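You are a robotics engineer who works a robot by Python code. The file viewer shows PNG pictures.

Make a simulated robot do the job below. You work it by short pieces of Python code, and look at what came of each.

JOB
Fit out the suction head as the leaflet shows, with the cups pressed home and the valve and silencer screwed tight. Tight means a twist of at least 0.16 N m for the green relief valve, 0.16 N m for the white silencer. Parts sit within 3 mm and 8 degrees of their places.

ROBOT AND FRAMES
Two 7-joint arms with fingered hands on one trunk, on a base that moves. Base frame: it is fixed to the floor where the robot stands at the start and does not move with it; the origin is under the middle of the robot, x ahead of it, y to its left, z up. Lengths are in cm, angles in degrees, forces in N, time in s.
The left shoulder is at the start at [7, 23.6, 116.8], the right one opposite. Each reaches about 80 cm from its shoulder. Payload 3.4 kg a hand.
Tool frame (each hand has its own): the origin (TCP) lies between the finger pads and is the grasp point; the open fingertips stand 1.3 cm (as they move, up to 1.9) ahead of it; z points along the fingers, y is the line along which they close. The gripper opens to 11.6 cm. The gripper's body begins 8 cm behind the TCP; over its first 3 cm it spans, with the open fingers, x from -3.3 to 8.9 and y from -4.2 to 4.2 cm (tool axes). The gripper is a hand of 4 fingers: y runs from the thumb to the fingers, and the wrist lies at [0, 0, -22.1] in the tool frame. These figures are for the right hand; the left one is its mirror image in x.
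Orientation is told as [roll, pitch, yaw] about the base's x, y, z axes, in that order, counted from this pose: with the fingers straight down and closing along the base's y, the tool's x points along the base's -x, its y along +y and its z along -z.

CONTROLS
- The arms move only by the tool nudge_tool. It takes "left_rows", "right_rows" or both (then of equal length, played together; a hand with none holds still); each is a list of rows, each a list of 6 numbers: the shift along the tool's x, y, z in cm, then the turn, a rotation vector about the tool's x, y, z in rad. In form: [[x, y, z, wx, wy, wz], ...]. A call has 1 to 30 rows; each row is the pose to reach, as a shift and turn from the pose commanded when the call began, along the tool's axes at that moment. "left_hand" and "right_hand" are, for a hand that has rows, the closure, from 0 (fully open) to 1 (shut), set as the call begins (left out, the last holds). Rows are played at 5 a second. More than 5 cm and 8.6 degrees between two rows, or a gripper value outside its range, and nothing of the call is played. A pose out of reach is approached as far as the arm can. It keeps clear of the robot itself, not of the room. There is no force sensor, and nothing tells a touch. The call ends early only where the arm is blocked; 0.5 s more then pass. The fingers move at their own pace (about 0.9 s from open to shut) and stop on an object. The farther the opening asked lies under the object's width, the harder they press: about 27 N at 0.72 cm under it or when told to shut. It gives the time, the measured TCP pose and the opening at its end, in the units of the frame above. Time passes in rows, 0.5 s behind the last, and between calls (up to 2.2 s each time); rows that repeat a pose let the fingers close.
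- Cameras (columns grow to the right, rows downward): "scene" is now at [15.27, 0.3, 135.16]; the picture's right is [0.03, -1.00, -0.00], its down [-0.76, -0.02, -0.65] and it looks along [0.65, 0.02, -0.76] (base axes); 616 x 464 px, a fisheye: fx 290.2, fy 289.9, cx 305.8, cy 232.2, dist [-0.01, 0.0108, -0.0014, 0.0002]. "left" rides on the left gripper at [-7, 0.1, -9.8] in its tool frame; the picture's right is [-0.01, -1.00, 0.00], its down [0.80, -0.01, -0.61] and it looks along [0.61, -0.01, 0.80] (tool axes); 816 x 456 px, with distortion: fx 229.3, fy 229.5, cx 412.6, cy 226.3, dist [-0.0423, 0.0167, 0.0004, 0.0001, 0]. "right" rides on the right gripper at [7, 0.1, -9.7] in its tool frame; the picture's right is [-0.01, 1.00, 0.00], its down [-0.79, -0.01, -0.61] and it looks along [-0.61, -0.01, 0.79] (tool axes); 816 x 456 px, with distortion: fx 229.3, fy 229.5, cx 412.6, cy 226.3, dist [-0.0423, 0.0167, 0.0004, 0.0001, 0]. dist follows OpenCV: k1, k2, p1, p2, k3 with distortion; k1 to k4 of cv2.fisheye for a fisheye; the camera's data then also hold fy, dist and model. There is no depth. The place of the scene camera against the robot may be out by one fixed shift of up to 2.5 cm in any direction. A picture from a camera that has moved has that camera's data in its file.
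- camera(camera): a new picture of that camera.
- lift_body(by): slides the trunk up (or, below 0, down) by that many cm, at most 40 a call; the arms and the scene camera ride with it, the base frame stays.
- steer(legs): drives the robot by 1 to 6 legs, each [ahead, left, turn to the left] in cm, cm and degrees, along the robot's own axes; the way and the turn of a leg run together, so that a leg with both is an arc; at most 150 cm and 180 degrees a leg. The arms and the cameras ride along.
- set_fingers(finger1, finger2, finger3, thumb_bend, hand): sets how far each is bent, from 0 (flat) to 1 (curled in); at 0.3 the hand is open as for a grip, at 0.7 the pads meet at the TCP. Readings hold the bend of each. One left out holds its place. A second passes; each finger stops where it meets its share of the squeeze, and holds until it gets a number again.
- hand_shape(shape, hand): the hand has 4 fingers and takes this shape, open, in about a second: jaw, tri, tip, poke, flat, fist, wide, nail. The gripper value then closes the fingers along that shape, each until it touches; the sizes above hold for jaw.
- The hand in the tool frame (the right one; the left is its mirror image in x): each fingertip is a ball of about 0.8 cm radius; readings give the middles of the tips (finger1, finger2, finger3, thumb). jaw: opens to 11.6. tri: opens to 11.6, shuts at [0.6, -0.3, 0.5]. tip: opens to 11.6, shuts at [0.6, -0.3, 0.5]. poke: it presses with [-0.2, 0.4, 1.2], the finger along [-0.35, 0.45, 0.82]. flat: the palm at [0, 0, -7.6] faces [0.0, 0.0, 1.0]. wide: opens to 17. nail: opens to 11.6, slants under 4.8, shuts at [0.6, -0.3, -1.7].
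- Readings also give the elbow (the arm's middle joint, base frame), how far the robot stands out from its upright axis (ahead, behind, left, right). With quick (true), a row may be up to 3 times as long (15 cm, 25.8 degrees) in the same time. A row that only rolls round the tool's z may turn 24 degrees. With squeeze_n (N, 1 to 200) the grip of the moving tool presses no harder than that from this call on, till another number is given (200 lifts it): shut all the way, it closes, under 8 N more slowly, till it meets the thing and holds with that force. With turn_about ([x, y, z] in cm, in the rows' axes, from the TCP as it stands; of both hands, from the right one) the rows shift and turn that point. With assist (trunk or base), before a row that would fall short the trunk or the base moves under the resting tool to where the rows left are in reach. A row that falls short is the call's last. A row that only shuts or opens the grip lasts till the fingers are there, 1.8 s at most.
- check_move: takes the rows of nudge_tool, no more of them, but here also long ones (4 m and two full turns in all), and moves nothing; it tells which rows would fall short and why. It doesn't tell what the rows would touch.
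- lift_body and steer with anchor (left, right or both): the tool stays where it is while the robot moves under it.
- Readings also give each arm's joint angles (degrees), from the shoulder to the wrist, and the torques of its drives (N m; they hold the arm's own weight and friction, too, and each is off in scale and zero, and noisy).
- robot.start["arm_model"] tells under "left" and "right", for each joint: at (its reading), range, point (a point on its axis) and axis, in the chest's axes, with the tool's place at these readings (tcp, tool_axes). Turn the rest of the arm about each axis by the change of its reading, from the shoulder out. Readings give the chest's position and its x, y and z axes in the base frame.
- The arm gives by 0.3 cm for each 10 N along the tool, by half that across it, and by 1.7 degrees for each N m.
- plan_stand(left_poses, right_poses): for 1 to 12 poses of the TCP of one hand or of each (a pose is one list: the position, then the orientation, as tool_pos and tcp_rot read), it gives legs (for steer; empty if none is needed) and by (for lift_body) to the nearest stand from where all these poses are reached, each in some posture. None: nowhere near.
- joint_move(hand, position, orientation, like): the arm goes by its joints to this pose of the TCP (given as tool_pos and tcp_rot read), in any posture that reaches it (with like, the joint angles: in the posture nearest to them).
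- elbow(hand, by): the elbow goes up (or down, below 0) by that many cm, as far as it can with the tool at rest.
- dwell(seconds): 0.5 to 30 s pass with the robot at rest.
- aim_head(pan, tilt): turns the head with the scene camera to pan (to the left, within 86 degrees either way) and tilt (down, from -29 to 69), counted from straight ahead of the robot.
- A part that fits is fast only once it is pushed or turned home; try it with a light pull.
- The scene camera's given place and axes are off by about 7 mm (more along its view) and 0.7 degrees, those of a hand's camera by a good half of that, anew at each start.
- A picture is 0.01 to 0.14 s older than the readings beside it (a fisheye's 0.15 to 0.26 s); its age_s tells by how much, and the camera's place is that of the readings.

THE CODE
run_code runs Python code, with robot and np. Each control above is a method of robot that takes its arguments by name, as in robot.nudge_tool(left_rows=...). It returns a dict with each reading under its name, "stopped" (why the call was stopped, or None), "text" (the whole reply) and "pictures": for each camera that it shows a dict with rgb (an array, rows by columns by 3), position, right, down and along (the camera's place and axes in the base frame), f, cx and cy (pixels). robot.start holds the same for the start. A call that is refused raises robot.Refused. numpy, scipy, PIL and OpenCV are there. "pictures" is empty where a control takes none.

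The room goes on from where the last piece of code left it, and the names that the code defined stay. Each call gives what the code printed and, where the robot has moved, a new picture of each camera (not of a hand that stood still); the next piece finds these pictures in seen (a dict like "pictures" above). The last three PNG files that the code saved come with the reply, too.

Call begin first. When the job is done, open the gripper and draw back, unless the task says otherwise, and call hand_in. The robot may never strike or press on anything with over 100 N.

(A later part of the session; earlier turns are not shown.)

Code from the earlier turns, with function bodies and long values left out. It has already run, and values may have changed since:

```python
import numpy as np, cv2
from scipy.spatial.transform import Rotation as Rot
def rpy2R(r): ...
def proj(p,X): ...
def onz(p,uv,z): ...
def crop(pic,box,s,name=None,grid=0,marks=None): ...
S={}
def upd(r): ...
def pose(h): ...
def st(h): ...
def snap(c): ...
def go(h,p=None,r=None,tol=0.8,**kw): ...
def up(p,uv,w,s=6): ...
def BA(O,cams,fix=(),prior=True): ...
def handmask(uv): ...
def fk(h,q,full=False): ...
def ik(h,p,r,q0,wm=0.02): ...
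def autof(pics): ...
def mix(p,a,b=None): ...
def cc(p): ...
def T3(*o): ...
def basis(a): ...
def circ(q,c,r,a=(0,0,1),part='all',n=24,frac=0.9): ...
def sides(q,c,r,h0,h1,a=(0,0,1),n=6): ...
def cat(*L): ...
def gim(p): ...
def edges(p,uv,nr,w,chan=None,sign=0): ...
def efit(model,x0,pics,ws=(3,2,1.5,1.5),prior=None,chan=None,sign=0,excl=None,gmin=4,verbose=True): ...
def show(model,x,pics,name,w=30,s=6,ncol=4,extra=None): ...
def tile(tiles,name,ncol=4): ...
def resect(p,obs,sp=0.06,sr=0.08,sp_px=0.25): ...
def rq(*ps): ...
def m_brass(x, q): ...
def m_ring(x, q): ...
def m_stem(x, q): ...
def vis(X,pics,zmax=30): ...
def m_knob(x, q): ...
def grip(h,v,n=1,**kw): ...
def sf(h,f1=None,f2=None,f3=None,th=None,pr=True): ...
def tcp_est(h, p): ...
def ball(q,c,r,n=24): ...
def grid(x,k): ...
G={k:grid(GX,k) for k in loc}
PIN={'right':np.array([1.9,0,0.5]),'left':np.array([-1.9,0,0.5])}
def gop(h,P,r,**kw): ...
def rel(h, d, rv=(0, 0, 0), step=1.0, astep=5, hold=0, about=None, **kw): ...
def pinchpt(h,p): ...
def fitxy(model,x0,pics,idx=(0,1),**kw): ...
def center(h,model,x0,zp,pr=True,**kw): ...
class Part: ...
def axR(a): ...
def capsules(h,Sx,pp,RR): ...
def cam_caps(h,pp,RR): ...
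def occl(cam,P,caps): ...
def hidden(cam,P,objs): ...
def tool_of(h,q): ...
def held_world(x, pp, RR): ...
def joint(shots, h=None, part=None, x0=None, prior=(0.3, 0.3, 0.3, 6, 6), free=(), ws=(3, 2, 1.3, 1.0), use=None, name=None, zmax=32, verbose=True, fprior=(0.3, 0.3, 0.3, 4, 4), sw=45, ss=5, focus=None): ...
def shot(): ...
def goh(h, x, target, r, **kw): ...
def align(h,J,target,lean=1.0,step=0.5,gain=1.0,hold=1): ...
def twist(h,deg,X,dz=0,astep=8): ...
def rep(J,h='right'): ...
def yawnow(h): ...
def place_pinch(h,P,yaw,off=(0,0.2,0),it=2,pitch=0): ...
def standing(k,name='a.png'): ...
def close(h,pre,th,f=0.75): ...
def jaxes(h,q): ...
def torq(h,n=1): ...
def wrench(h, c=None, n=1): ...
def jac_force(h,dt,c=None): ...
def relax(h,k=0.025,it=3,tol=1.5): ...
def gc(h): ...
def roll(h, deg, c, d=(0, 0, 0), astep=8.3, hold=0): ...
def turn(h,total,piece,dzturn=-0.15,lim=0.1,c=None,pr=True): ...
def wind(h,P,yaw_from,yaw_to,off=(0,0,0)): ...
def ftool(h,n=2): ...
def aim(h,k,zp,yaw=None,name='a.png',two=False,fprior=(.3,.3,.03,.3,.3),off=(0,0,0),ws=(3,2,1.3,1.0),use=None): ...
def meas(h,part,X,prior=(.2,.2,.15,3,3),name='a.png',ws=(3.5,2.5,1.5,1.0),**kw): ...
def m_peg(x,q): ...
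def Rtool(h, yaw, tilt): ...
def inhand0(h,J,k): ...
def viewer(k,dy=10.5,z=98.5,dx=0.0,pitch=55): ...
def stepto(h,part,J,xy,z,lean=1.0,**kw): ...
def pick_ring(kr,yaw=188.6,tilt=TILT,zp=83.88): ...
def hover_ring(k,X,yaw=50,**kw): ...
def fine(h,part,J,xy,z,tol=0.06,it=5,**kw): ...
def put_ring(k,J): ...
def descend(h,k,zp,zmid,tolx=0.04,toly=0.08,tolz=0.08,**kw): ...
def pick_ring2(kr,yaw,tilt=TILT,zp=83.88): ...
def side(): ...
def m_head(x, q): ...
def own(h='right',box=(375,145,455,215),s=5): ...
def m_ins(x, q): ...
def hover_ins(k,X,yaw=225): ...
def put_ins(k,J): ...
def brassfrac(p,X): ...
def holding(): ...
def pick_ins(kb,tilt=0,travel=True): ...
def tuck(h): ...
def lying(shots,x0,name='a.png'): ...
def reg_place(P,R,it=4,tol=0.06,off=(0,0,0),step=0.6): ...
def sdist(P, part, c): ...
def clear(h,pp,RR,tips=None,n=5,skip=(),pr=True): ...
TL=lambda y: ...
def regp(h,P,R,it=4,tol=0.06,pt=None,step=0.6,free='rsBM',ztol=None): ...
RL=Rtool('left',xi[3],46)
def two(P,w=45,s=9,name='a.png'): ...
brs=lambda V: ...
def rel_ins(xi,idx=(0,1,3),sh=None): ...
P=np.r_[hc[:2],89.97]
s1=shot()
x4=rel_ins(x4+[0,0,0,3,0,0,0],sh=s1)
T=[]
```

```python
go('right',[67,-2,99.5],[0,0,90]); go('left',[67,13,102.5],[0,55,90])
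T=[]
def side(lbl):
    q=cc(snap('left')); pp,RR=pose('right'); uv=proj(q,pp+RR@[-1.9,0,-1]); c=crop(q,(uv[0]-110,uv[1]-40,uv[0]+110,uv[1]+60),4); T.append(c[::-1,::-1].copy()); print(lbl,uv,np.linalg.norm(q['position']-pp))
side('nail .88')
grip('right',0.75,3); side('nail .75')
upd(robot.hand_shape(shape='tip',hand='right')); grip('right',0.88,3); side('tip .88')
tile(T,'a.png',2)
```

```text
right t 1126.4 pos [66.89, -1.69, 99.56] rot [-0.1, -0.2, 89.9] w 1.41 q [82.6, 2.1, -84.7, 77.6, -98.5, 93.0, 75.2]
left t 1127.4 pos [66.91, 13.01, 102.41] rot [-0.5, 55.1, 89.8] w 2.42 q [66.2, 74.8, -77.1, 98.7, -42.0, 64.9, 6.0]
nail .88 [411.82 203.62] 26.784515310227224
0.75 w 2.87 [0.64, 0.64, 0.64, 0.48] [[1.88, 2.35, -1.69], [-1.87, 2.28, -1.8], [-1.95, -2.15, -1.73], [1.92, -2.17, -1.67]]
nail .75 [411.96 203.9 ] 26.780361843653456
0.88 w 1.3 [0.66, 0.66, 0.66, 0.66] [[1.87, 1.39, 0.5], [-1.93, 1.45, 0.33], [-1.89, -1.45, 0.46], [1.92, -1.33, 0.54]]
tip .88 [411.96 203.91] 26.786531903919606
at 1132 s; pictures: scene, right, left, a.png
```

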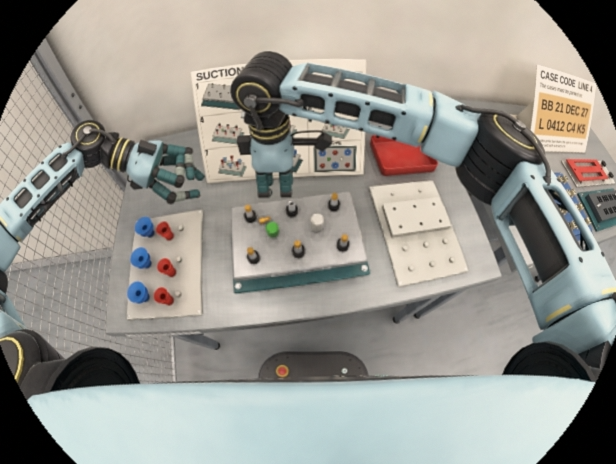

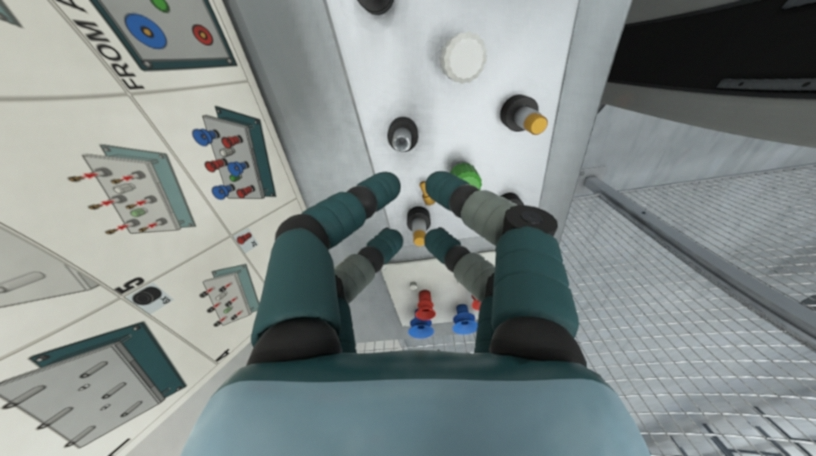

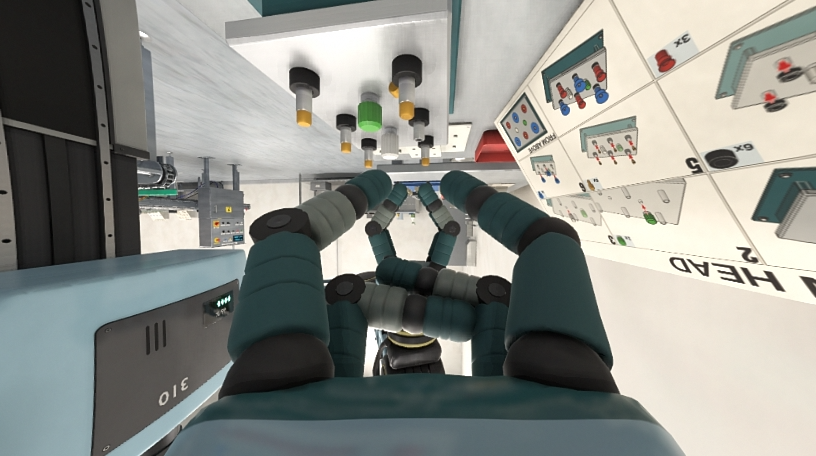

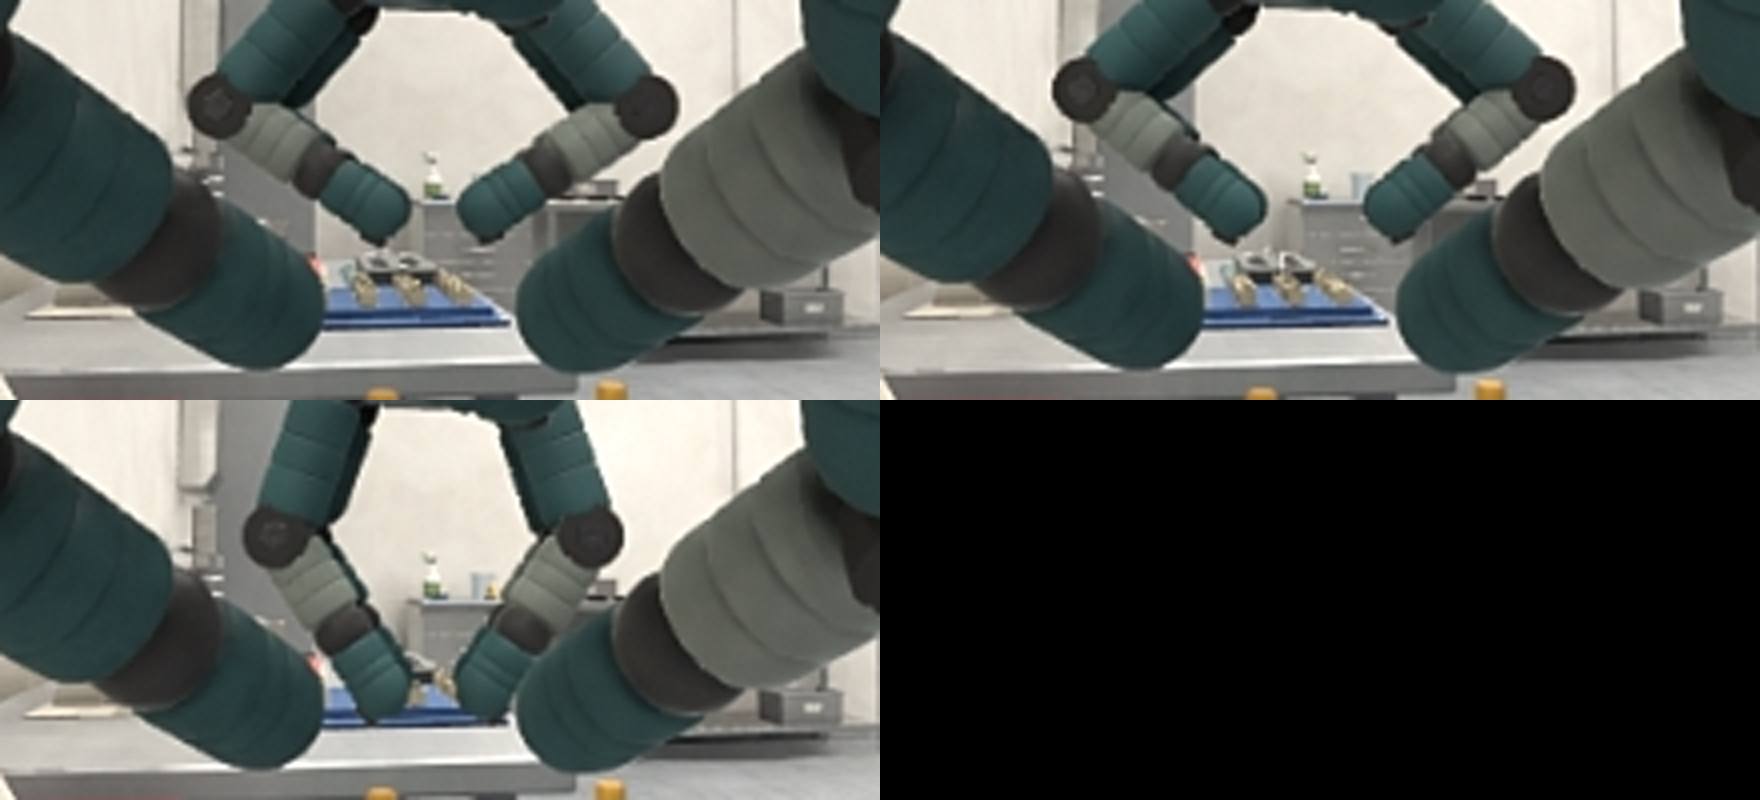

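```python
go('left',[66,15,101],[0,50,88]); go('right',[68,0,98.5],[0,0,8.6]); s1=shot()
xi=lying([s1],np.r_[65.2,2.1,89.7,116,0,0.4,1.4],'a.png'); print(xi)
ax3=np.array([np.cos(np.radians(xi[3])),np.sin(np.radians(xi[3])),0]); hc=xi[:3]+0.45*ax3; print(hc)
for az in (55,62,68,75):
  for t in (60,68):
    R=Rtool('left',az,t); P=np.r_[hc[:2],89.87]; print(az,t,ik('left',P-R@PIN['left'],R,np.array(S['left_joint angles']))[0])
    for y in (1.9,1.35): 
        o=clear('left',P-R@PIN['left'],R,TL(y),pr=False); print('   ',[e for e in o if not(e[2]=='plate' and 'tip' in e[1])][:5])
```

```text
left t 1132.5 pos [65.83, 15.24, 101.05] rot [0.6, 50.3, 88.7] w 2.42 q [66.9, 76.0, -77.7, 98.5, -46.3, 68.6, 6.2]
right t 1135.3 pos [67.84, -0.06, 98.24] rot [-0.4, 0.2, 8.7] w 1.31 q [80.0, -2.9, -82.9, 69.8, -102.0, 93.8, 153.2]
fit [ 65.44   2.13 113.15] n 38 of 38 med 0.01
[ 65.44   2.13  89.7  113.15   0.     0.4    1.4 ]
[65.26  2.54 89.7 ]
55 60 [ 66.31  37.57 -90.28  65.46 -41.4   83.76 -20.69]
    [(0.3, 'f1.mid', 'rsBL'), (0.4, 'f1.mid', 'plate'), (0.42, 'th.mid', 'plate'), (0.51, 'f1.tip', 'rsBL'), (0.83, 'f2.mid', 'isBL')]
    [(-0.07, 'f1.mid', 'rsBL'), (0.16, 'f1.tip', 'rsBL'), (0.37, 'f1.mid', 'plate'), (0.39, 'th.mid', 'plate'), (0.52, 'f1.mid', 'sBL')]
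55 68 [ 65.12  33.6  -92.5   55.56 -33.06  89.93 -27.05]
    [(0.21, 'f1.mid', 'plate'), (0.24, 'f1.mid', 'rsBL'), (0.24, 'th.mid', 'plate'), (0.46, 'f1.tip', 'rsBL'), (0.47, 'f2.mid', 'isBL')]
    [(-0.13, 'f1.mid', 'rsBL'), (0.1, 'f1.tip', 'rsBL'), (0.19, 'f1.mid', 'plate'), (0.22, 'th.mid', 'plate'), (0.46, 'f1.mid', 'sBL')]
62 60 [ 62.1   42.65 -84.92  72.4  -43.62  77.66 -15.27]
    [(0.4, 'f1.mid', 'plate'), (0.42, 'th.mid', 'plate'), (0.61, 'f1.mid', 'rsBL'), (0.8, 'f1.tip', 'rsBL'), (0.85, 'f2.mid', 'isBL')]
    [(0.23, 'f1.mid', 'rsBL'), (0.37, 'f1.mid', 'plate'), (0.39, 'th.mid', 'plate'), (0.45, 'f1.tip', 'rsBL'), (0.66, 'th.mid', 'rsBL')]
62 68 [ 60.93  39.68 -86.54  64.06 -35.11  82.78 -22.15]
    [(0.21, 'f1.mid', 'plate'), (0.24, 'th.mid', 'plate'), (0.41, 'f3.mid', 'isBL'), (0.49, 'f2.mid', 'isBL'), (0.56, 'f1.mid', 'rsBL')]
    [(0.17, 'f1.mid', 'rsBL'), (0.19, 'f1.mid', 'plate'), (0.22, 'th.mid', 'plate'), (0.4, 'f1.tip', 'rsBL'), (0.41, 'f3.mid', 'isBL')]
68 60 [ 58.11  46.57 -80.53  78.09 -45.5   72.22 -10.84]
    [(0.4, 'f1.mid', 'plate'), (0.42, 'th.mid', 'plate'), (0.8, 'th.mid', 'rsBL'), (0.87, 'f1.mid', 'rsBL'), (0.87, 'f2.mid', 'isBL')]
    [(0.37, 'f1.mid', 'plate'), (0.39, 'th.mid', 'plate'), (0.42, 'th.mid', 'rsBL'), (0.48, 'f1.mid', 'rsBL'), (0.63, 'th.tip', 'rsBL')]
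68 68 [ 56.66  44.23 -81.46  70.77 -36.82  76.66 -18.32]
    [(0.21, 'f1.mid', 'plate'), (0.24, 'th.mid', 'plate'), (0.34, 'f3.mid', 'isBL'), (0.5, 'f2.mid', 'isBL'), (0.57, 'f3.tip', 'isBL')]
    [(0.19, 'f1.mid', 'plate'), (0.22, 'th.mid', 'plate'), (0.34, 'f3.mid', 'isBL'), (0.36, 'th.mid', 'rsBL'), (0.43, 'f1.mid', 'rsBL')]
75 60 [ 53.39  50.73 -76.06  84.48 -47.5   65.49  -5.94]
    [(0.4, 'f1.mid', 'plate'), (0.42, 'th.mid', 'plate'), (0.5, 'th.mid', 'rsBL'), (0.71, 'th.tip', 'rsBL'), (0.84, 'f3.mid', 'isBL')]
    [(0.13, 'th.mid', 'rsBL'), (0.35, 'th.tip', 'rsBL'), (0.37, 'f1.mid', 'plate'), (0.39, 'th.mid', 'plate'), (0.71, 'th.mid', 'sBL')]
75 68 [ 51.29  48.92 -76.05  78.08 -38.48  69.29 -14.37]
    [(0.21, 'f1.mid', 'plate'), (0.24, 'th.mid', 'plate'), (0.25, 'f3.mid', 'isBL'), (0.44, 'th.mid', 'rsBL'), (0.51, 'f2.mid', 'isBL')]
    [(0.07, 'th.mid', 'rsBL'), (0.19, 'f1.mid', 'plate'), (0.22, 'th.mid', 'plate'), (0.25, 'f3.mid', 'isBL'), (0.3, 'th.tip', 'rsBL')]
at 1135 s; pictures: scene, right, left, a.png
```

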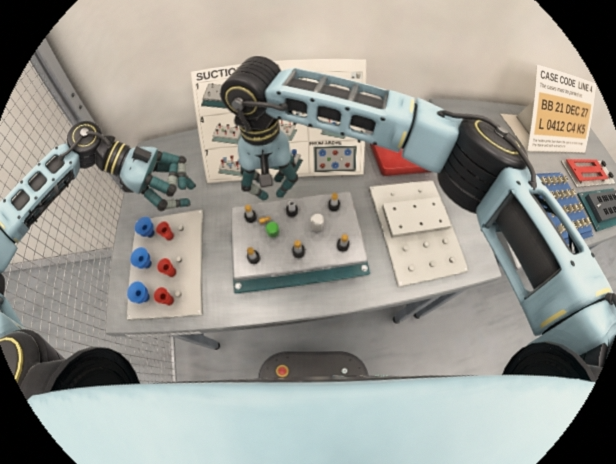

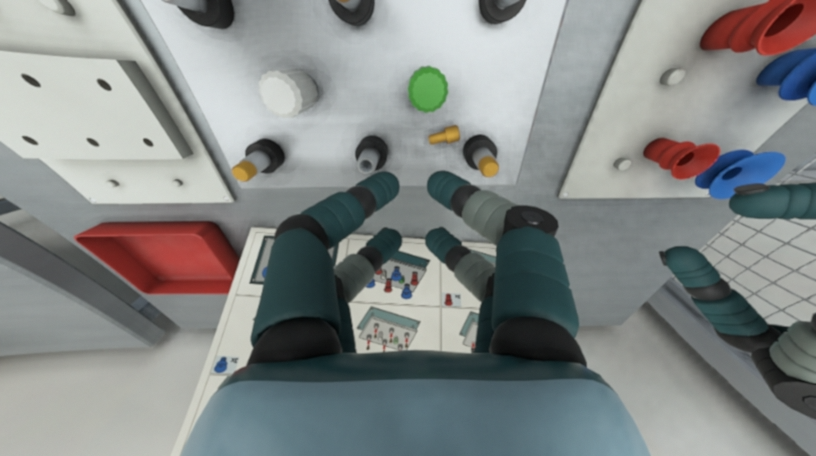

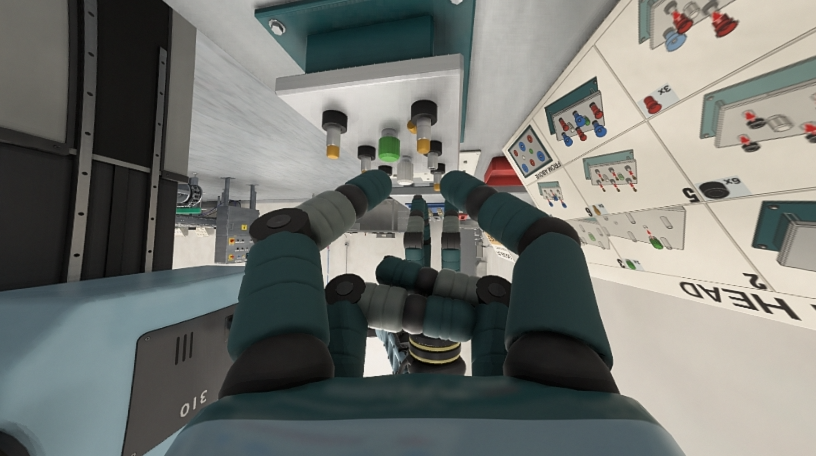

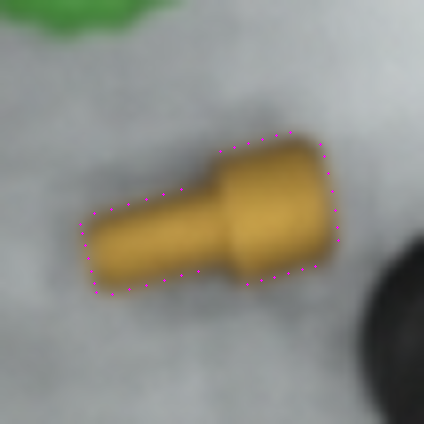

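```python
dirv=lambda a:np.array([np.cos(np.radians(a)),np.sin(np.radians(a)),0])
def pushpt(az,gap=0): 
    P=hc-1.45*dirv(az)+(1.17+gap)*dirv(az-90); P[2]=90.05; return P
WP=[pushpt(113,0.4),pushpt(100),pushpt(85),pushpt(68)]; print(np.array(WP))
res=[]
THL=np.array([-1.9,-2.3,0.5])
for f1,tp in (('open',[-1.9,6.6,0.5]),('half',[-1.9,4.4,0.5]),('tuck',[-1.9,-1.9,-4.4])):
  tips=[tp,[1.88,-1.88,-4.43],[1.9,1.15,-1.91],list(THL)]
  for yaw in (60,75,90,105):
    for t in (20,35,50):
      for ro in (0,12,24):
        R=rpy2R([0,t,yaw])@Rot.from_rotvec([np.radians(-ro),0,0]).as_matrix()
        m=min([e for e in clear('left',P-R@THL,R,tips,pr=False) if not(e[2]=='plate' and e[1]=='th.tip')][0] for P in WP)
        res.append((m,f1,yaw,t,ro))
res.sort(reverse=True); print(*res[:14],sep='\n')
```

```text
[[67.28  1.82 90.05]
 [66.67  1.32 90.05]
 [66.3   1.   90.05]
 [65.81  0.76 90.05]]
((0.95, 'th.mid', 'rsBL'), 'open', 105, 20, 12)
((0.89, 'f3.tip', 'valve'), 'open', 60, 20, 12)
((0.89, 'f3.tip', 'valve'), 'half', 60, 20, 12)
((0.87, 'f1.tip', 'rsFL'), 'half', 75, 20, 12)
((0.86, 'th.mid', 'plate'), 'open', 60, 35, 12)
((0.86, 'th.mid', 'plate'), 'half', 60, 35, 12)
((0.8, 'f1.tip', 'rsFL'), 'half', 75, 35, 12)
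((0.78, 'f1.tip', 'isBL'), 'tuck', 105, 20, 12)
((0.75, 'th.mid', 'plate'), 'open', 105, 20, 24)
((0.75, 'th.mid', 'plate'), 'half', 90, 20, 24)
((0.69, 'f1.mid', 'isBL'), 'tuck', 90, 20, 24)
((0.65, 'f1.mid', 'isBL'), 'tuck', 105, 20, 24)
((0.64, 'th.mid', 'plate'), 'open', 105, 35, 24)
((0.64, 'th.mid', 'plate'), 'open', 60, 50, 12)
at 1135 s; pictures: none, as the robot has not moved
```

```python
go('right',[69.3,-10.2,98.3],[0,0,10]); grip('right',0.3,1)
for i in range(2): sf('left',0.46,None,None,0.6,pr=i)
THL=np.array(S['left_fingertips'][3]); RP=rpy2R([0,30,65])@Rot.from_rotvec([np.radians(-12),0,0]).as_matrix()
for P in [WP[0]+[0,0,z] for z in (5,4,3,2,1)]+WP: clear('left',P-RP@THL,RP,n=3)
go('left',WP[0]+[0,0,8]-RP@THL,RP); 
Jq=regp('left',WP[0]+[0,0,5],RP,it=1,pt=THL,step=1)
Jq=regp('left',WP[0]+[0,0,0.6],RP,it=1,pt=THL)
Jq=regp('left',WP[0],RP,it=1,pt=THL,step=0.3)
sh,T=two(hc)
```

```text
right t 1136.7 pos [69.43, -10.17, 98.5] rot [0.5, -0.1, 9.8] w 1.31 q [78.8, 17.1, -81.6, 86.7, -101.0, 93.9, 148.8]
0.3 w 8.13 [0.42, 0.42, 0.42, 0.42] [[1.91, 4.79, 0.57], [-1.92, 4.81, 0.48], [-1.93, -4.86, 0.45], [1.9, -4.8, 0.48]]
{'finger1': 0.46, 'thumb_bend': 0.6} w 5.04 [0.46, 1.0, 0.85, 0.6] [[-1.87, 4.34, 0.51], [1.88, -1.88, -4.43], [1.9, 1.15, -1.91], [-1.85, -2.24, 0.52]]
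[(2.35, 'th.tip', 'isBL'), (2.94, 'th.tip', 'sBL'), (3.16, 'th.mid', 'isBL')]
[(1.96, 'th.tip', 'isBL'), (2.35, 'th.tip', 'sBL'), (2.61, 'th.mid', 'isBL')]
[(1.87, 'th.tip', 'isBL'), (1.94, 'th.tip', 'sBL'), (2.25, 'th.mid', 'isBL')]
[(1.75, 'th.tip', 'rsBL'), (1.82, 'th.tip', 'sBL'), (1.9, 'th.tip', 'isBL')]
[(1.07, 'th.tip', 'plate'), (1.31, 'th.tip', 'rsBL'), (1.82, 'th.tip', 'sBL')]
[(0.07, 'th.tip', 'plate'), (0.92, 'th.mid', 'plate'), (1.23, 'th.tip', 'rsBL')]
[(0.07, 'th.tip', 'plate'), (0.92, 'th.mid', 'plate'), (1.25, 'f1.tip', 'plate')]
[(0.07, 'th.tip', 'plate'), (0.92, 'th.mid', 'plate'), (1.24, 'f3.tip', 'valve')]
[(0.07, 'th.tip', 'plate'), (0.92, 'th.mid', 'plate'), (1.24, 'f3.tip', 'valve')]
left t 1141.3 pos [64.96, 1.5, 99.7] rot [12.0, 29.8, 64.6] w 5.07 q [81.5, 39.5, -86.6, 88.6, -64.8, 87.9, 19.0]
err [-0.05  0.28 -2.97] [-0.12 -0.01  0.51] [1.22 1.32 0.04]
err [ 0.14 -0.1  -0.02] [-0.03 -0.07  0.03] [1.24 1.3  0.02]
err [ 0.14 -0.1  -4.42] [-0.04 -0.07  0.03] [1.24 1.3  0.02]
err [0.12 0.08 0.2 ] [ 0.01  0.03 -0.02] [ 1.96  1.3  -0.01]
err [ 0.12  0.08 -0.4 ] [ 0.01  0.04 -0.02] [ 1.96  1.3  -0.01]
err [-0.05  0.09 -0.09] [-0.01  0.06 -0.06] [ 1.4   1.31 -0.04]
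at 1145 s; pictures: scene, right, left, a.png
```

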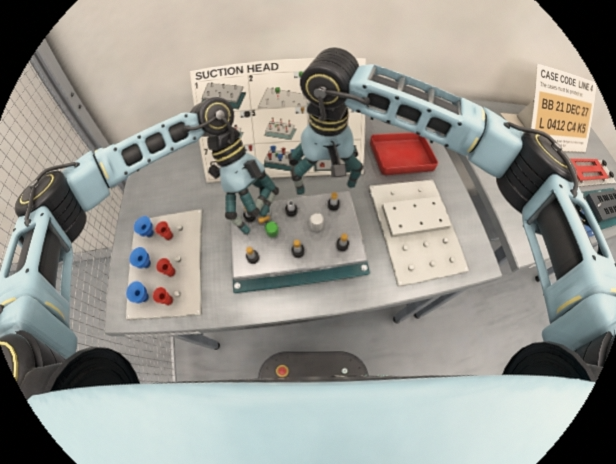

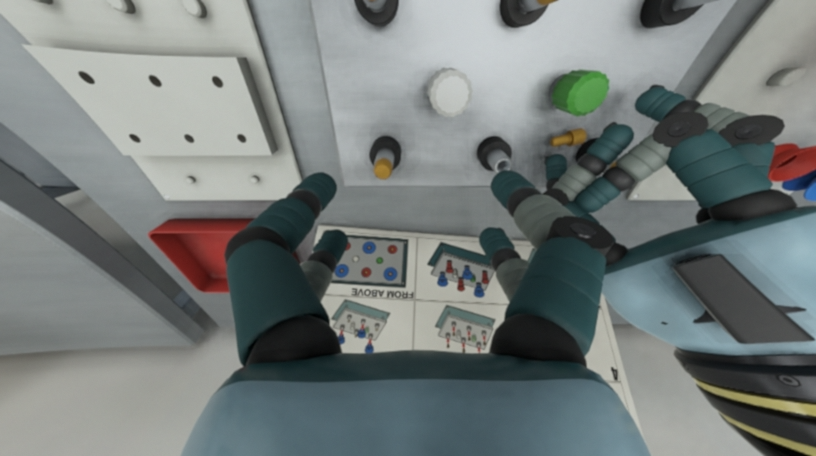

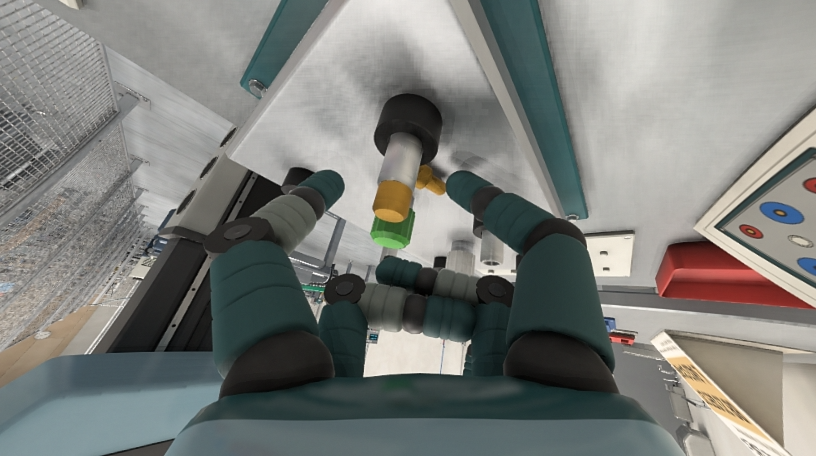

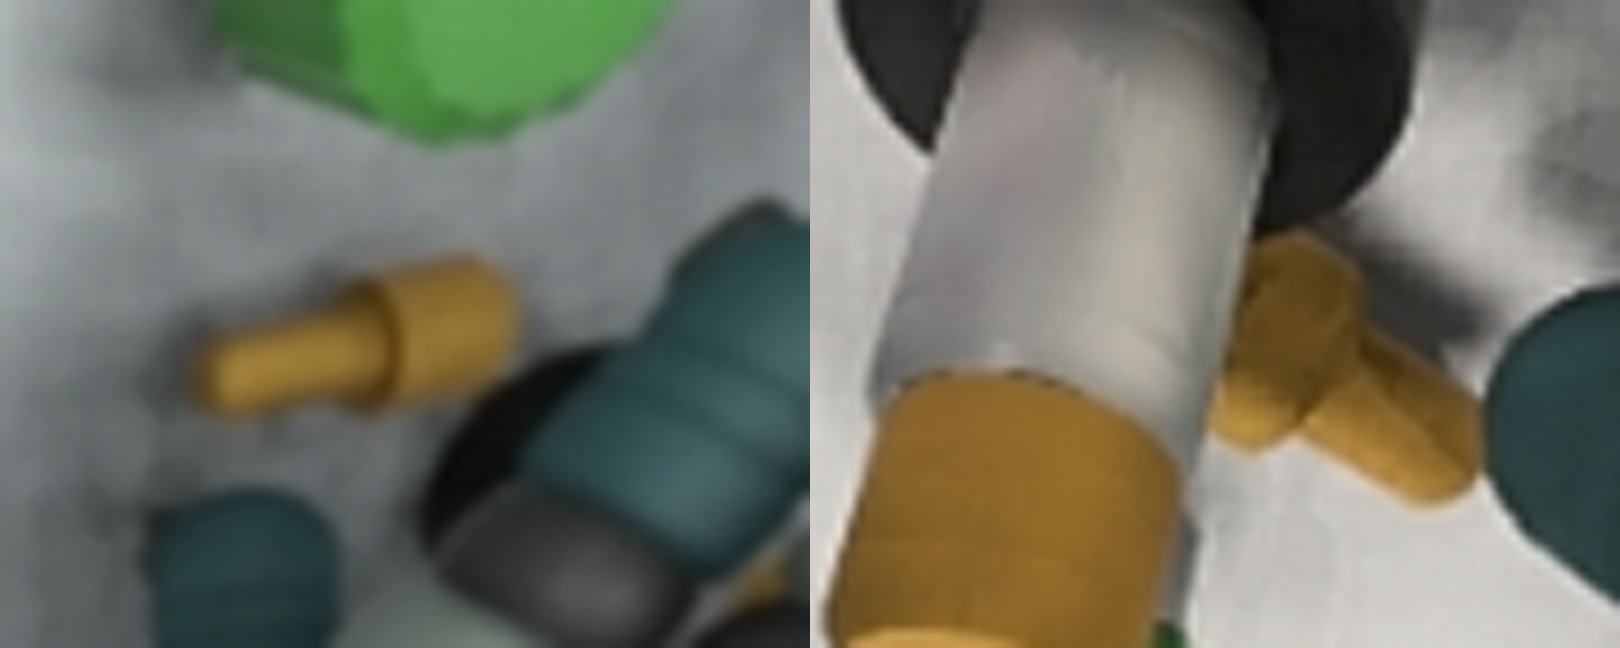

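```python
rel('left',WP[1]-WP[0]+[-0.05,0.09,-0.07],step=0.15); rel('left',WP[2]-WP[1],step=0.15,hold=1)
def find_ins(x0,azs=(-20,-10,0,10,20),name='b.png'):
    sh=shot(); Jq=joint([sh],free=['rsBM'],fprior=(.02,.02,.02,.3,.3),verbose=False); q=Jq['Q'][0]
    uv=proj(q,x0[:3]); c,Tt,Ti=up(q,uv,26,4); m=((c[...,0]-c[...,2])/(c[...,0]+c[...,2]+10)>0.25)
    n,lab,stt,cen=cv2.connectedComponentsWithStats(m.astype(np.uint8)); i=1+np.argmin([np.hypot(*(cen[j]-Ti(*uv)))+1e3*(stt[j,4]<800) for j in range(1,n)])
    Y,X=np.nonzero(lab==i); Pw=onz(q,Tt(X[::5],Y[::5]).T,89.7)[:,:2]; mu=Pw.mean(0); w,v=np.linalg.eigh(np.cov(Pw.T)); a=v[:,1]*np.sign(v[:,1]@dirv(x0[3])[:2])
    x=np.r_[mu+0.03*a,89.7,np.degrees(np.arctan2(a[1],a[0])),0,0.4,1.4]; print('blob',x[:4])
    x=fitxy(m_ins,x,[q],idx=(0,1,3),ws=(3,2,1.5,1)); show(m_ins,x,Jq['Q'],name,w=26,s=8); return x,Jq
x4,Jq=find_ins(xi-[0.3,0,0,25,0,0,0])
```

```text
blob [ 65.31   2.01  89.7  100.23]
fit [65.3  2.1 99.8] n 36 of 38 med 0.02
at 1148 s; pictures: scene, left, b.png
```

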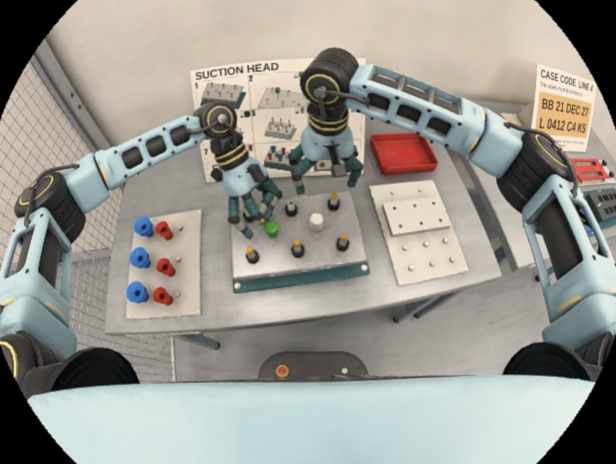

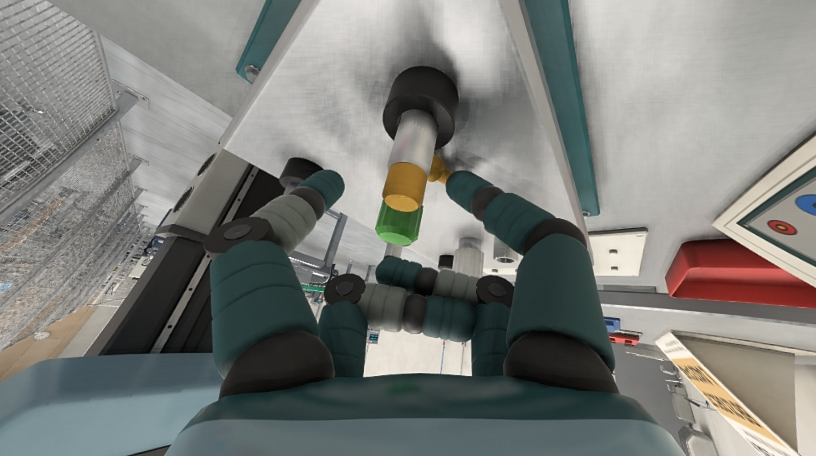

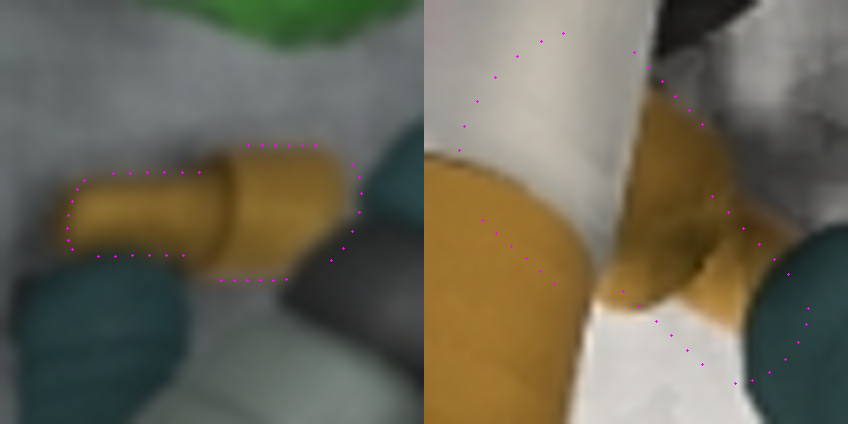

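```python
def relt(x,Jq,h='left',ids=(0,3)):
    pp,RR=tool_of(h,Jq['Q'][1 if h=='left' else 0]); a=dirv(x[3]); e=np.cross([0,0,1],a)
    for i in ids:
        t=pp+RR@np.array(S[h+'_fingertips'][i])-x[:3]; print('tip',i,'axial',round(t@a,2),'across',round(t@e,2),'up',round(t[2],2))
relt(x4,Jq); print(S['left_fingertips'],wrench('left'))
q=Jq['Q'][1]; pp,RR=tool_of('left',q); c=pp+RR@np.array(S['left_fingertips'][3])
v=c-q['position']; e1,e2,_=basis(v); ring=[c+0.8*(np.cos(t)*e1+np.sin(t)*e2) for t in np.linspace(0,6.28,30)]
T=[]
for q in Jq['Q']:
    v=c-q['position']; e1,e2,_=basis(v); ring=[c+0.8*(np.cos(t)*e1+np.sin(t)*e2) for t in np.linspace(0,6.28,30)]
    uv=proj(q,c); T.append(crop(q,(uv[0]-45,uv[1]-40,uv[0]+45,uv[1]+40),9,marks=proj(q,ring)))
tile(T,'a.png',2)
```

```text
tip 0 axial 3.1 across 3.96 up 1.64
tip 3 axial -1.15 across -0.92 up 0.46
[[-1.87, 4.34, 0.51], [1.88, -1.88, -4.43], [1.9, 1.15, -1.91], [-1.85, -2.24, 0.52]] [1.52 1.57 0.09]
at 1148 s; pictures: a.png
```

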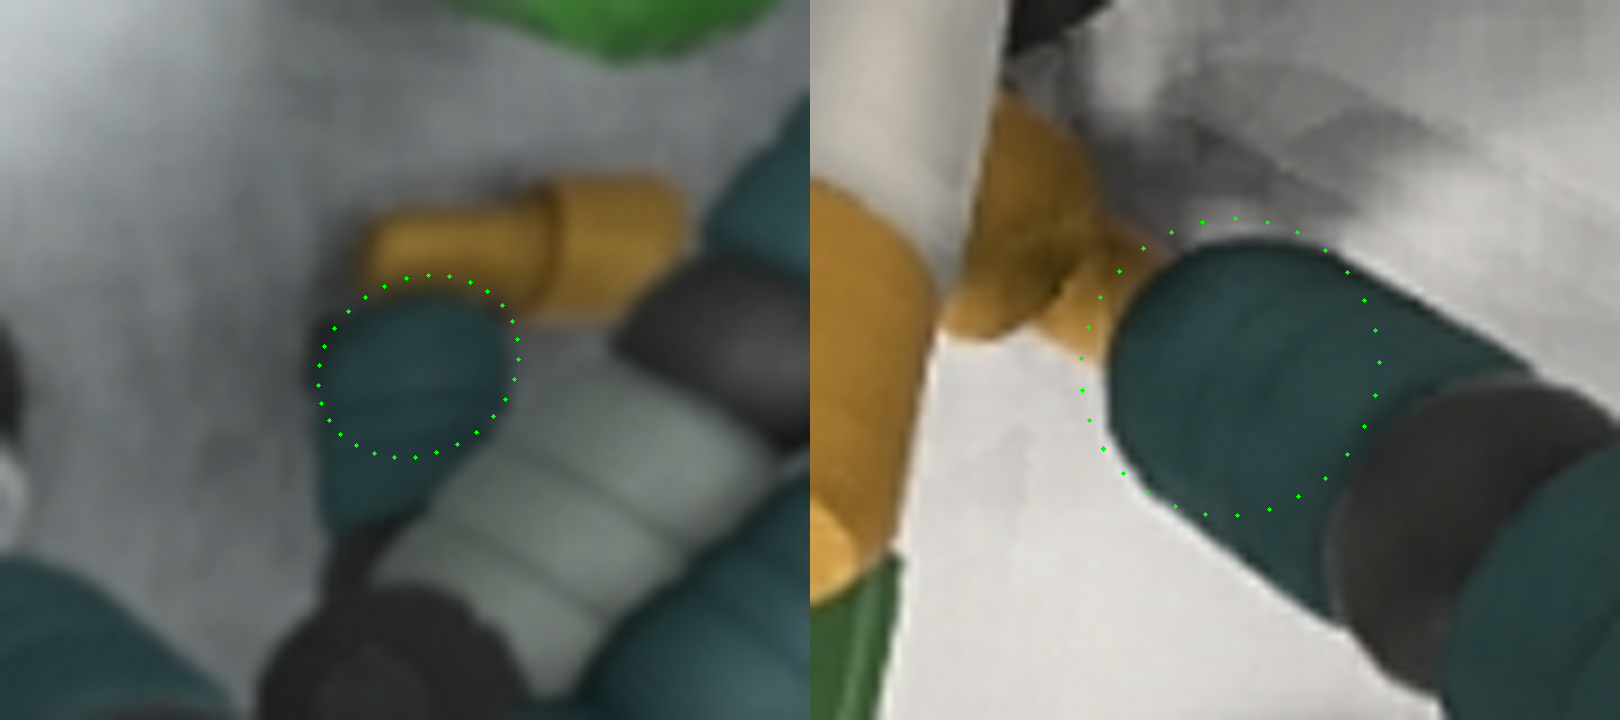

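```python
rel('left',0.5*dirv(182)+[0,0,-0.12],step=0.12,hold=1); x4,Jq=find_ins(x4-[0.1,0,0,16,0,0,0]); relt(x4,Jq); print(wrench('left'),S['left_joint torques'])
k=np.clip((x4[3]-70)/57.3*1.6,0,0.6); print(k)
rel('left',k*dirv(x4[3]+82),step=0.12,hold=1); x4,Jq=find_ins(x4-[0.1,0,0,16,0,0,0]); relt(x4,Jq)
```

```text
blob [64.83  1.88 89.7  92.74]
fit [64.88  1.96 89.21] n 35 of 38 med 0.05
tip 0 axial 2.39 across 4.65 up 1.45
tip 3 axial -0.89 across -0.93 up 0.27
[1.72 0.93 0.07] [11.34, 1.06, 6.14, 1.25, 0.31, 0.11, -0.06]
0.5362714665923595
blob [64.4   1.88 89.7  87.39]
fit [64.36  1.71 93.38] n 36 of 38 med 0.09
tip 0 axial 3.1 across 4.38 up 1.52
tip 3 axial -0.58 across -0.94 up 0.33
at 1151 s; pictures: scene, left, b.png
```

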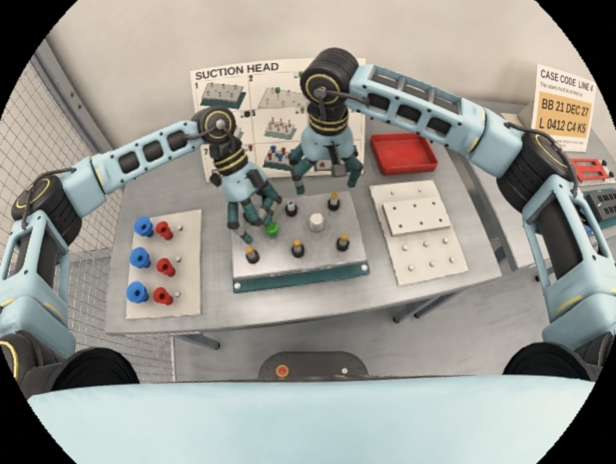

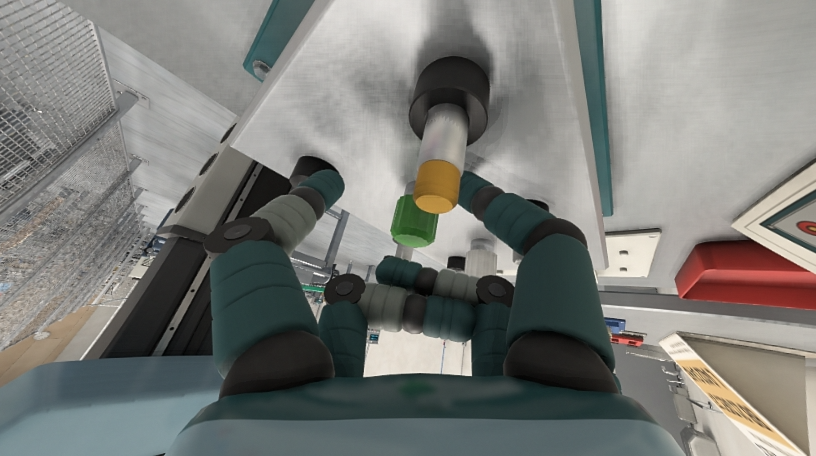

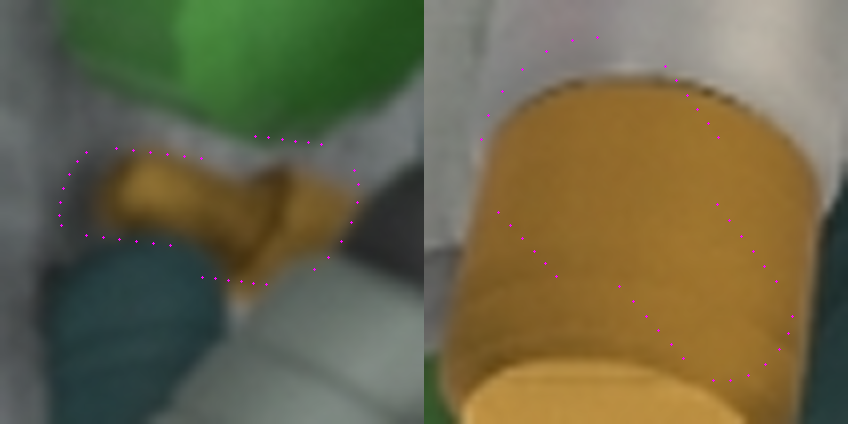

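```python
rel('left',[0.4,0,0.1],step=0.2); rel('left',[0,0,6.5],step=0.8); go('left',pose('left')[0]+[0,9,1],Rtool('left',70,55))
x4,Jq=find_ins(np.r_[64.6,1.9,89.7,75,0,.4,1.4])
def pickchk(x,ts=(60,66)):
    hc=x[:3]+0.45*dirv(x[3]); print(hc)
    for t in ts:
        R=Rtool('left',x[3],t); P=np.r_[hc[:2],89.87]
        for y in (1.9,1.35): 
            o=clear('left',P-R@PIN['left'],R,TL(y),pr=False); print(t,y,[e for e in o if not(e[2]=='plate' and 'tip' in e[1])][:5])
pickchk(x4)
```

```text
left t 1155.7 pos [63.37, 10.05, 99.49] rot [-0.7, 55.0, 69.9] w 5.07 q [64.2, 65.6, -77.0, 93.7, -45.2, 77.4, -3.9]
blob [64.52  2.16 89.7  82.96]
fit [64.52  2.09 83.09] n 38 of 38 med 0.01
[64.58  2.54 89.7 ]
60 1.9 [(-0.31, 'th.mid', 'rsBL'), (-0.08, 'th.tip', 'rsBL'), (0.23, 'th.mid', 'sBL'), (0.4, 'f1.mid', 'plate'), (0.42, 'th.mid', 'plate')]
60 1.35 [(-0.58, 'th.mid', 'rsBL'), (-0.33, 'th.tip', 'rsBL'), (-0.09, 'th.mid', 'sBL'), (0.23, 'th.mid', 'isBL'), (0.25, 'th.tip', 'sBL')]
66 1.9 [(-0.4, 'th.mid', 'rsBL'), (-0.15, 'th.tip', 'rsBL'), (0.17, 'th.mid', 'sBL'), (0.25, 'f3.mid', 'isBL'), (0.26, 'f1.mid', 'plate')]
66 1.35 [(-0.7, 'th.mid', 'rsBL'), (-0.41, 'th.tip', 'rsBL'), (-0.16, 'th.mid', 'sBL'), (0.18, 'th.tip', 'sBL'), (0.22, 'th.mid', 'isBL')]
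at 1156 s; pictures: scene, left, b.png
```

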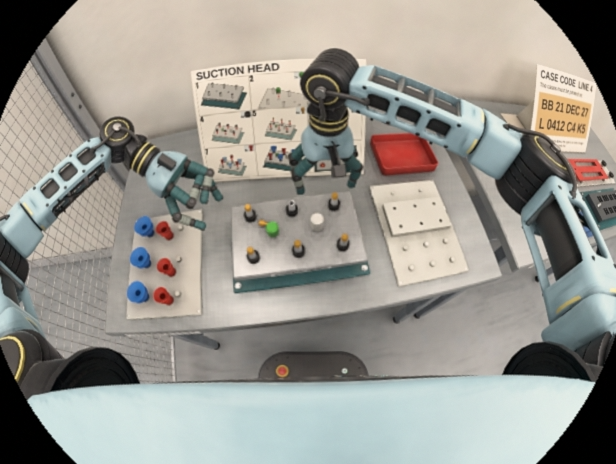

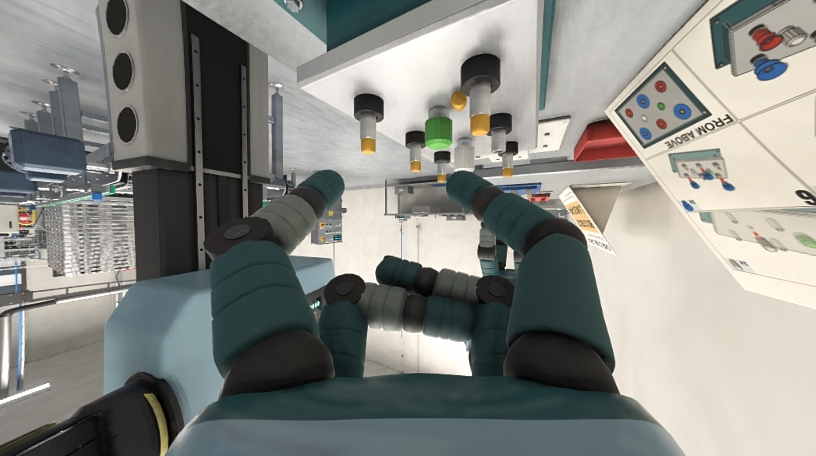

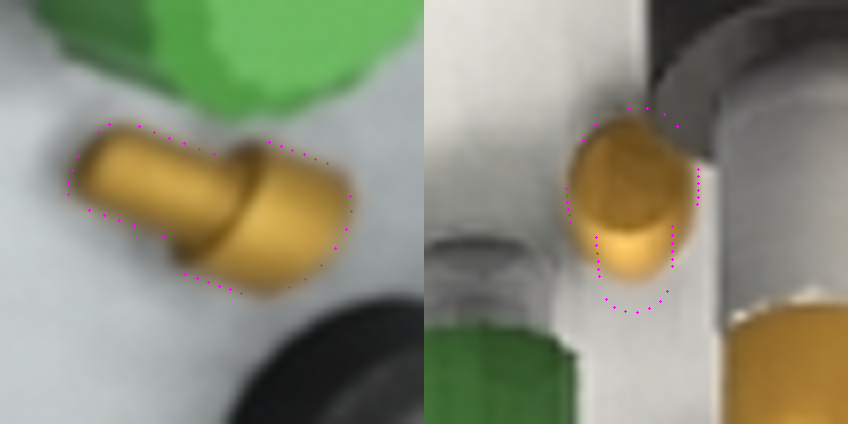

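```python
x5=fitxy(m_ins,np.r_[x4[:4],8,.4,1.4],Jq['Q'],idx=(0,1,2,3,4),ws=(2,1.5,1,1)); show(m_ins,x5,Jq['Q'],'b.png',w=26,s=8)
apex=x5[:3]-3.64*dirv(x5[3]); apex[2]=89.7; b=np.r_[G['sBL'][:2],89.7]-apex; azf=np.degrees(np.arctan2(b[1],b[0])); print(apex,azf)
for az in (azf,azf+2):
  hcf=apex+4.09*dirv(az); print(az,hcf)
  for t in (58,64):
    R=Rtool('left',az,t); P=np.r_[hcf[:2],89.87]
    for y1,y2 in ((2.7,1.9),(1.35,1.35)):
        tp=TL(y1); tp[3][1]=-y2
        o=clear('left',P-R@PIN['left'],R,tp,pr=False); print(t,y1,[e for e in o if not(e[2]=='plate' and 'tip' in e[1])][:6])
```

```text
fit [64.53  2.14 89.64 83.69  9.96] n 76 of 76 med 0.09
[64.13 -1.48 89.7 ] 71.29070144250943
71.29070144250943 [65.44  2.4  89.7 ]
58 2.7 [(0.46, 'th.mid', 'plate'), (0.48, 'f1.mid', 'plate'), (0.9, 'th.mid', 'rsBL'), (0.97, 'f2.mid', 'isBL'), (1.09, 'th.tip', 'rsBL'), (1.13, 'f3.mid', 'isBL')]
58 1.35 [(0.41, 'f1.mid', 'plate'), (0.44, 'th.mid', 'plate'), (0.5, 'f1.mid', 'rsBL'), (0.52, 'th.mid', 'rsBL'), (0.7, 'f1.tip', 'rsBL'), (0.73, 'th.tip', 'rsBL')]
64 2.7 [(0.33, 'th.mid', 'plate'), (0.34, 'f1.mid', 'plate'), (0.69, 'f2.mid', 'isBL'), (0.7, 'f3.mid', 'isBL'), (0.85, 'th.mid', 'rsBL'), (0.93, 'f3.tip', 'isBL')]
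64 1.35 [(0.28, 'f1.mid', 'plate'), (0.31, 'th.mid', 'plate'), (0.45, 'f1.mid', 'rsBL'), (0.47, 'th.mid', 'rsBL'), (0.66, 'f1.tip', 'rsBL'), (0.69, 'f2.mid', 'isBL')]
73.29070144250943 [65.3   2.44 89.7 ]
58 2.7 [(0.46, 'th.mid', 'plate'), (0.48, 'f1.mid', 'plate'), (0.69, 'th.mid', 'rsBL'), (0.9, 'th.tip', 'rsBL'), (0.98, 'f2.mid', 'isBL'), (1.08, 'f3.mid', 'isBL')]
58 1.35 [(0.33, 'th.mid', 'rsBL'), (0.41, 'f1.mid', 'plate'), (0.44, 'th.mid', 'plate'), (0.55, 'th.tip', 'rsBL'), (0.69, 'f1.mid', 'rsBL'), (0.88, 'f1.tip', 'rsBL')]
64 2.7 [(0.33, 'th.mid', 'plate'), (0.34, 'f1.mid', 'plate'), (0.64, 'th.mid', 'rsBL'), (0.65, 'f3.mid', 'isBL'), (0.69, 'f2.mid', 'isBL'), (0.86, 'th.tip', 'rsBL')]
64 1.35 [(0.27, 'th.mid', 'rsBL'), (0.28, 'f1.mid', 'plate'), (0.31, 'th.mid', 'plate'), (0.5, 'th.tip', 'rsBL'), (0.65, 'f1.mid', 'rsBL'), (0.65, 'f3.mid', 'isBL')]
at 1156 s; pictures: b.png
```

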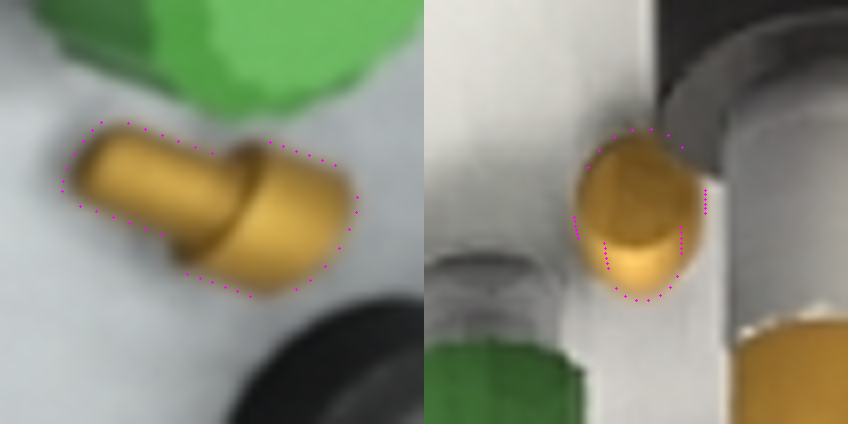

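```python
for i in range(2): sf('left',0.57,None,None,0.625,pr=i)
hcf=apex+4.12*dirv(71.5); RL=Rtool('left',71.5,64); P=np.r_[hcf[:2],89.9]
for dz in (6,5,4,3,2,1,0): 
    o=clear('left',P+[0,0,dz]-RL@PIN['left'],RL,pr=False); print(dz,o[:3],[e for e in o if e[1] in('cam','palm','wrist')][:2])
gop('left',P+[0,0,7],RL,hold=1)
Jq=regp('left',P+[0,0,5],RL,it=1)
Jq=regp('left',P+[0,0,2],RL,it=1)
sh,T=two(P)
```

```text
{'finger1': 0.57, 'thumb_bend': 0.625} w 3.36 [0.56, 1.0, 0.85, 0.62] [[-1.93, 2.88, 0.45], [1.88, -1.88, -4.43], [1.9, 1.15, -1.91], [-1.84, -2.01, 0.43]]
6 [(2.91, 'th.tip', 'isBL'), (3.03, 'th.mid', 'isBL'), (3.32, 'f1.tip', 'isBL')] [(6.31, 'cam', 'plate'), (7.33, 'cam', 'isBL')]
5 [(2.32, 'th.tip', 'isBL'), (2.35, 'th.mid', 'isBL'), (2.58, 'f1.tip', 'valve')] [(5.54, 'cam', 'plate'), (6.55, 'palm', 'isBL')]
4 [(1.81, 'th.mid', 'isBL'), (1.89, 'th.tip', 'isBL'), (1.95, 'f1.tip', 'valve')] [(4.82, 'cam', 'plate'), (5.77, 'palm', 'isBL')]
3 [(1.43, 'f1.tip', 'valve'), (1.54, 'th.mid', 'isBL'), (1.71, 'th.tip', 'isBL')] [(4.18, 'cam', 'plate'), (5.05, 'palm', 'isBL')]
2 [(1.27, 'f1.tip', 'valve'), (1.51, 'th.mid', 'sBL'), (1.53, 'th.mid', 'isBL')] [(3.64, 'cam', 'plate'), (4.38, 'palm', 'isBL')]
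1 [(0.91, 'f1.tip', 'plate'), (1.0, 'th.tip', 'plate'), (1.19, 'th.mid', 'rsBL')] [(3.23, 'cam', 'plate'), (3.78, 'palm', 'isBL')]
0 [(-0.09, 'f1.tip', 'plate'), (0.0, 'th.tip', 'plate'), (0.35, 'f1.mid', 'plate')] [(2.98, 'cam', 'plate'), (3.24, 'palm', 'isBL')]
left t 1158.7 pos [65.0, 2.14, 98.5] rot [0.9, 64.3, 72.3] w 3.36 q [60.5, 53.5, -77.3, 87.7, -40.3, 71.3, -4.2]
err [ 0.39 -0.02 -1.74] [ 0.41 -0.67  0.2 ] [2.36 6.83 0.03]
err [-0.21 -0.1  -0.04] [-0.05  0.08  0.22] [1.57 6.43 0.11]
err [-0.21 -0.1  -3.04] [-0.05  0.08  0.22] [1.57 6.43 0.11]
err [-0.16  0.15 -0.13] [0.05 0.21 0.24] [1.67 5.29 0.02]
at 1161 s; pictures: scene, left, a.png
```

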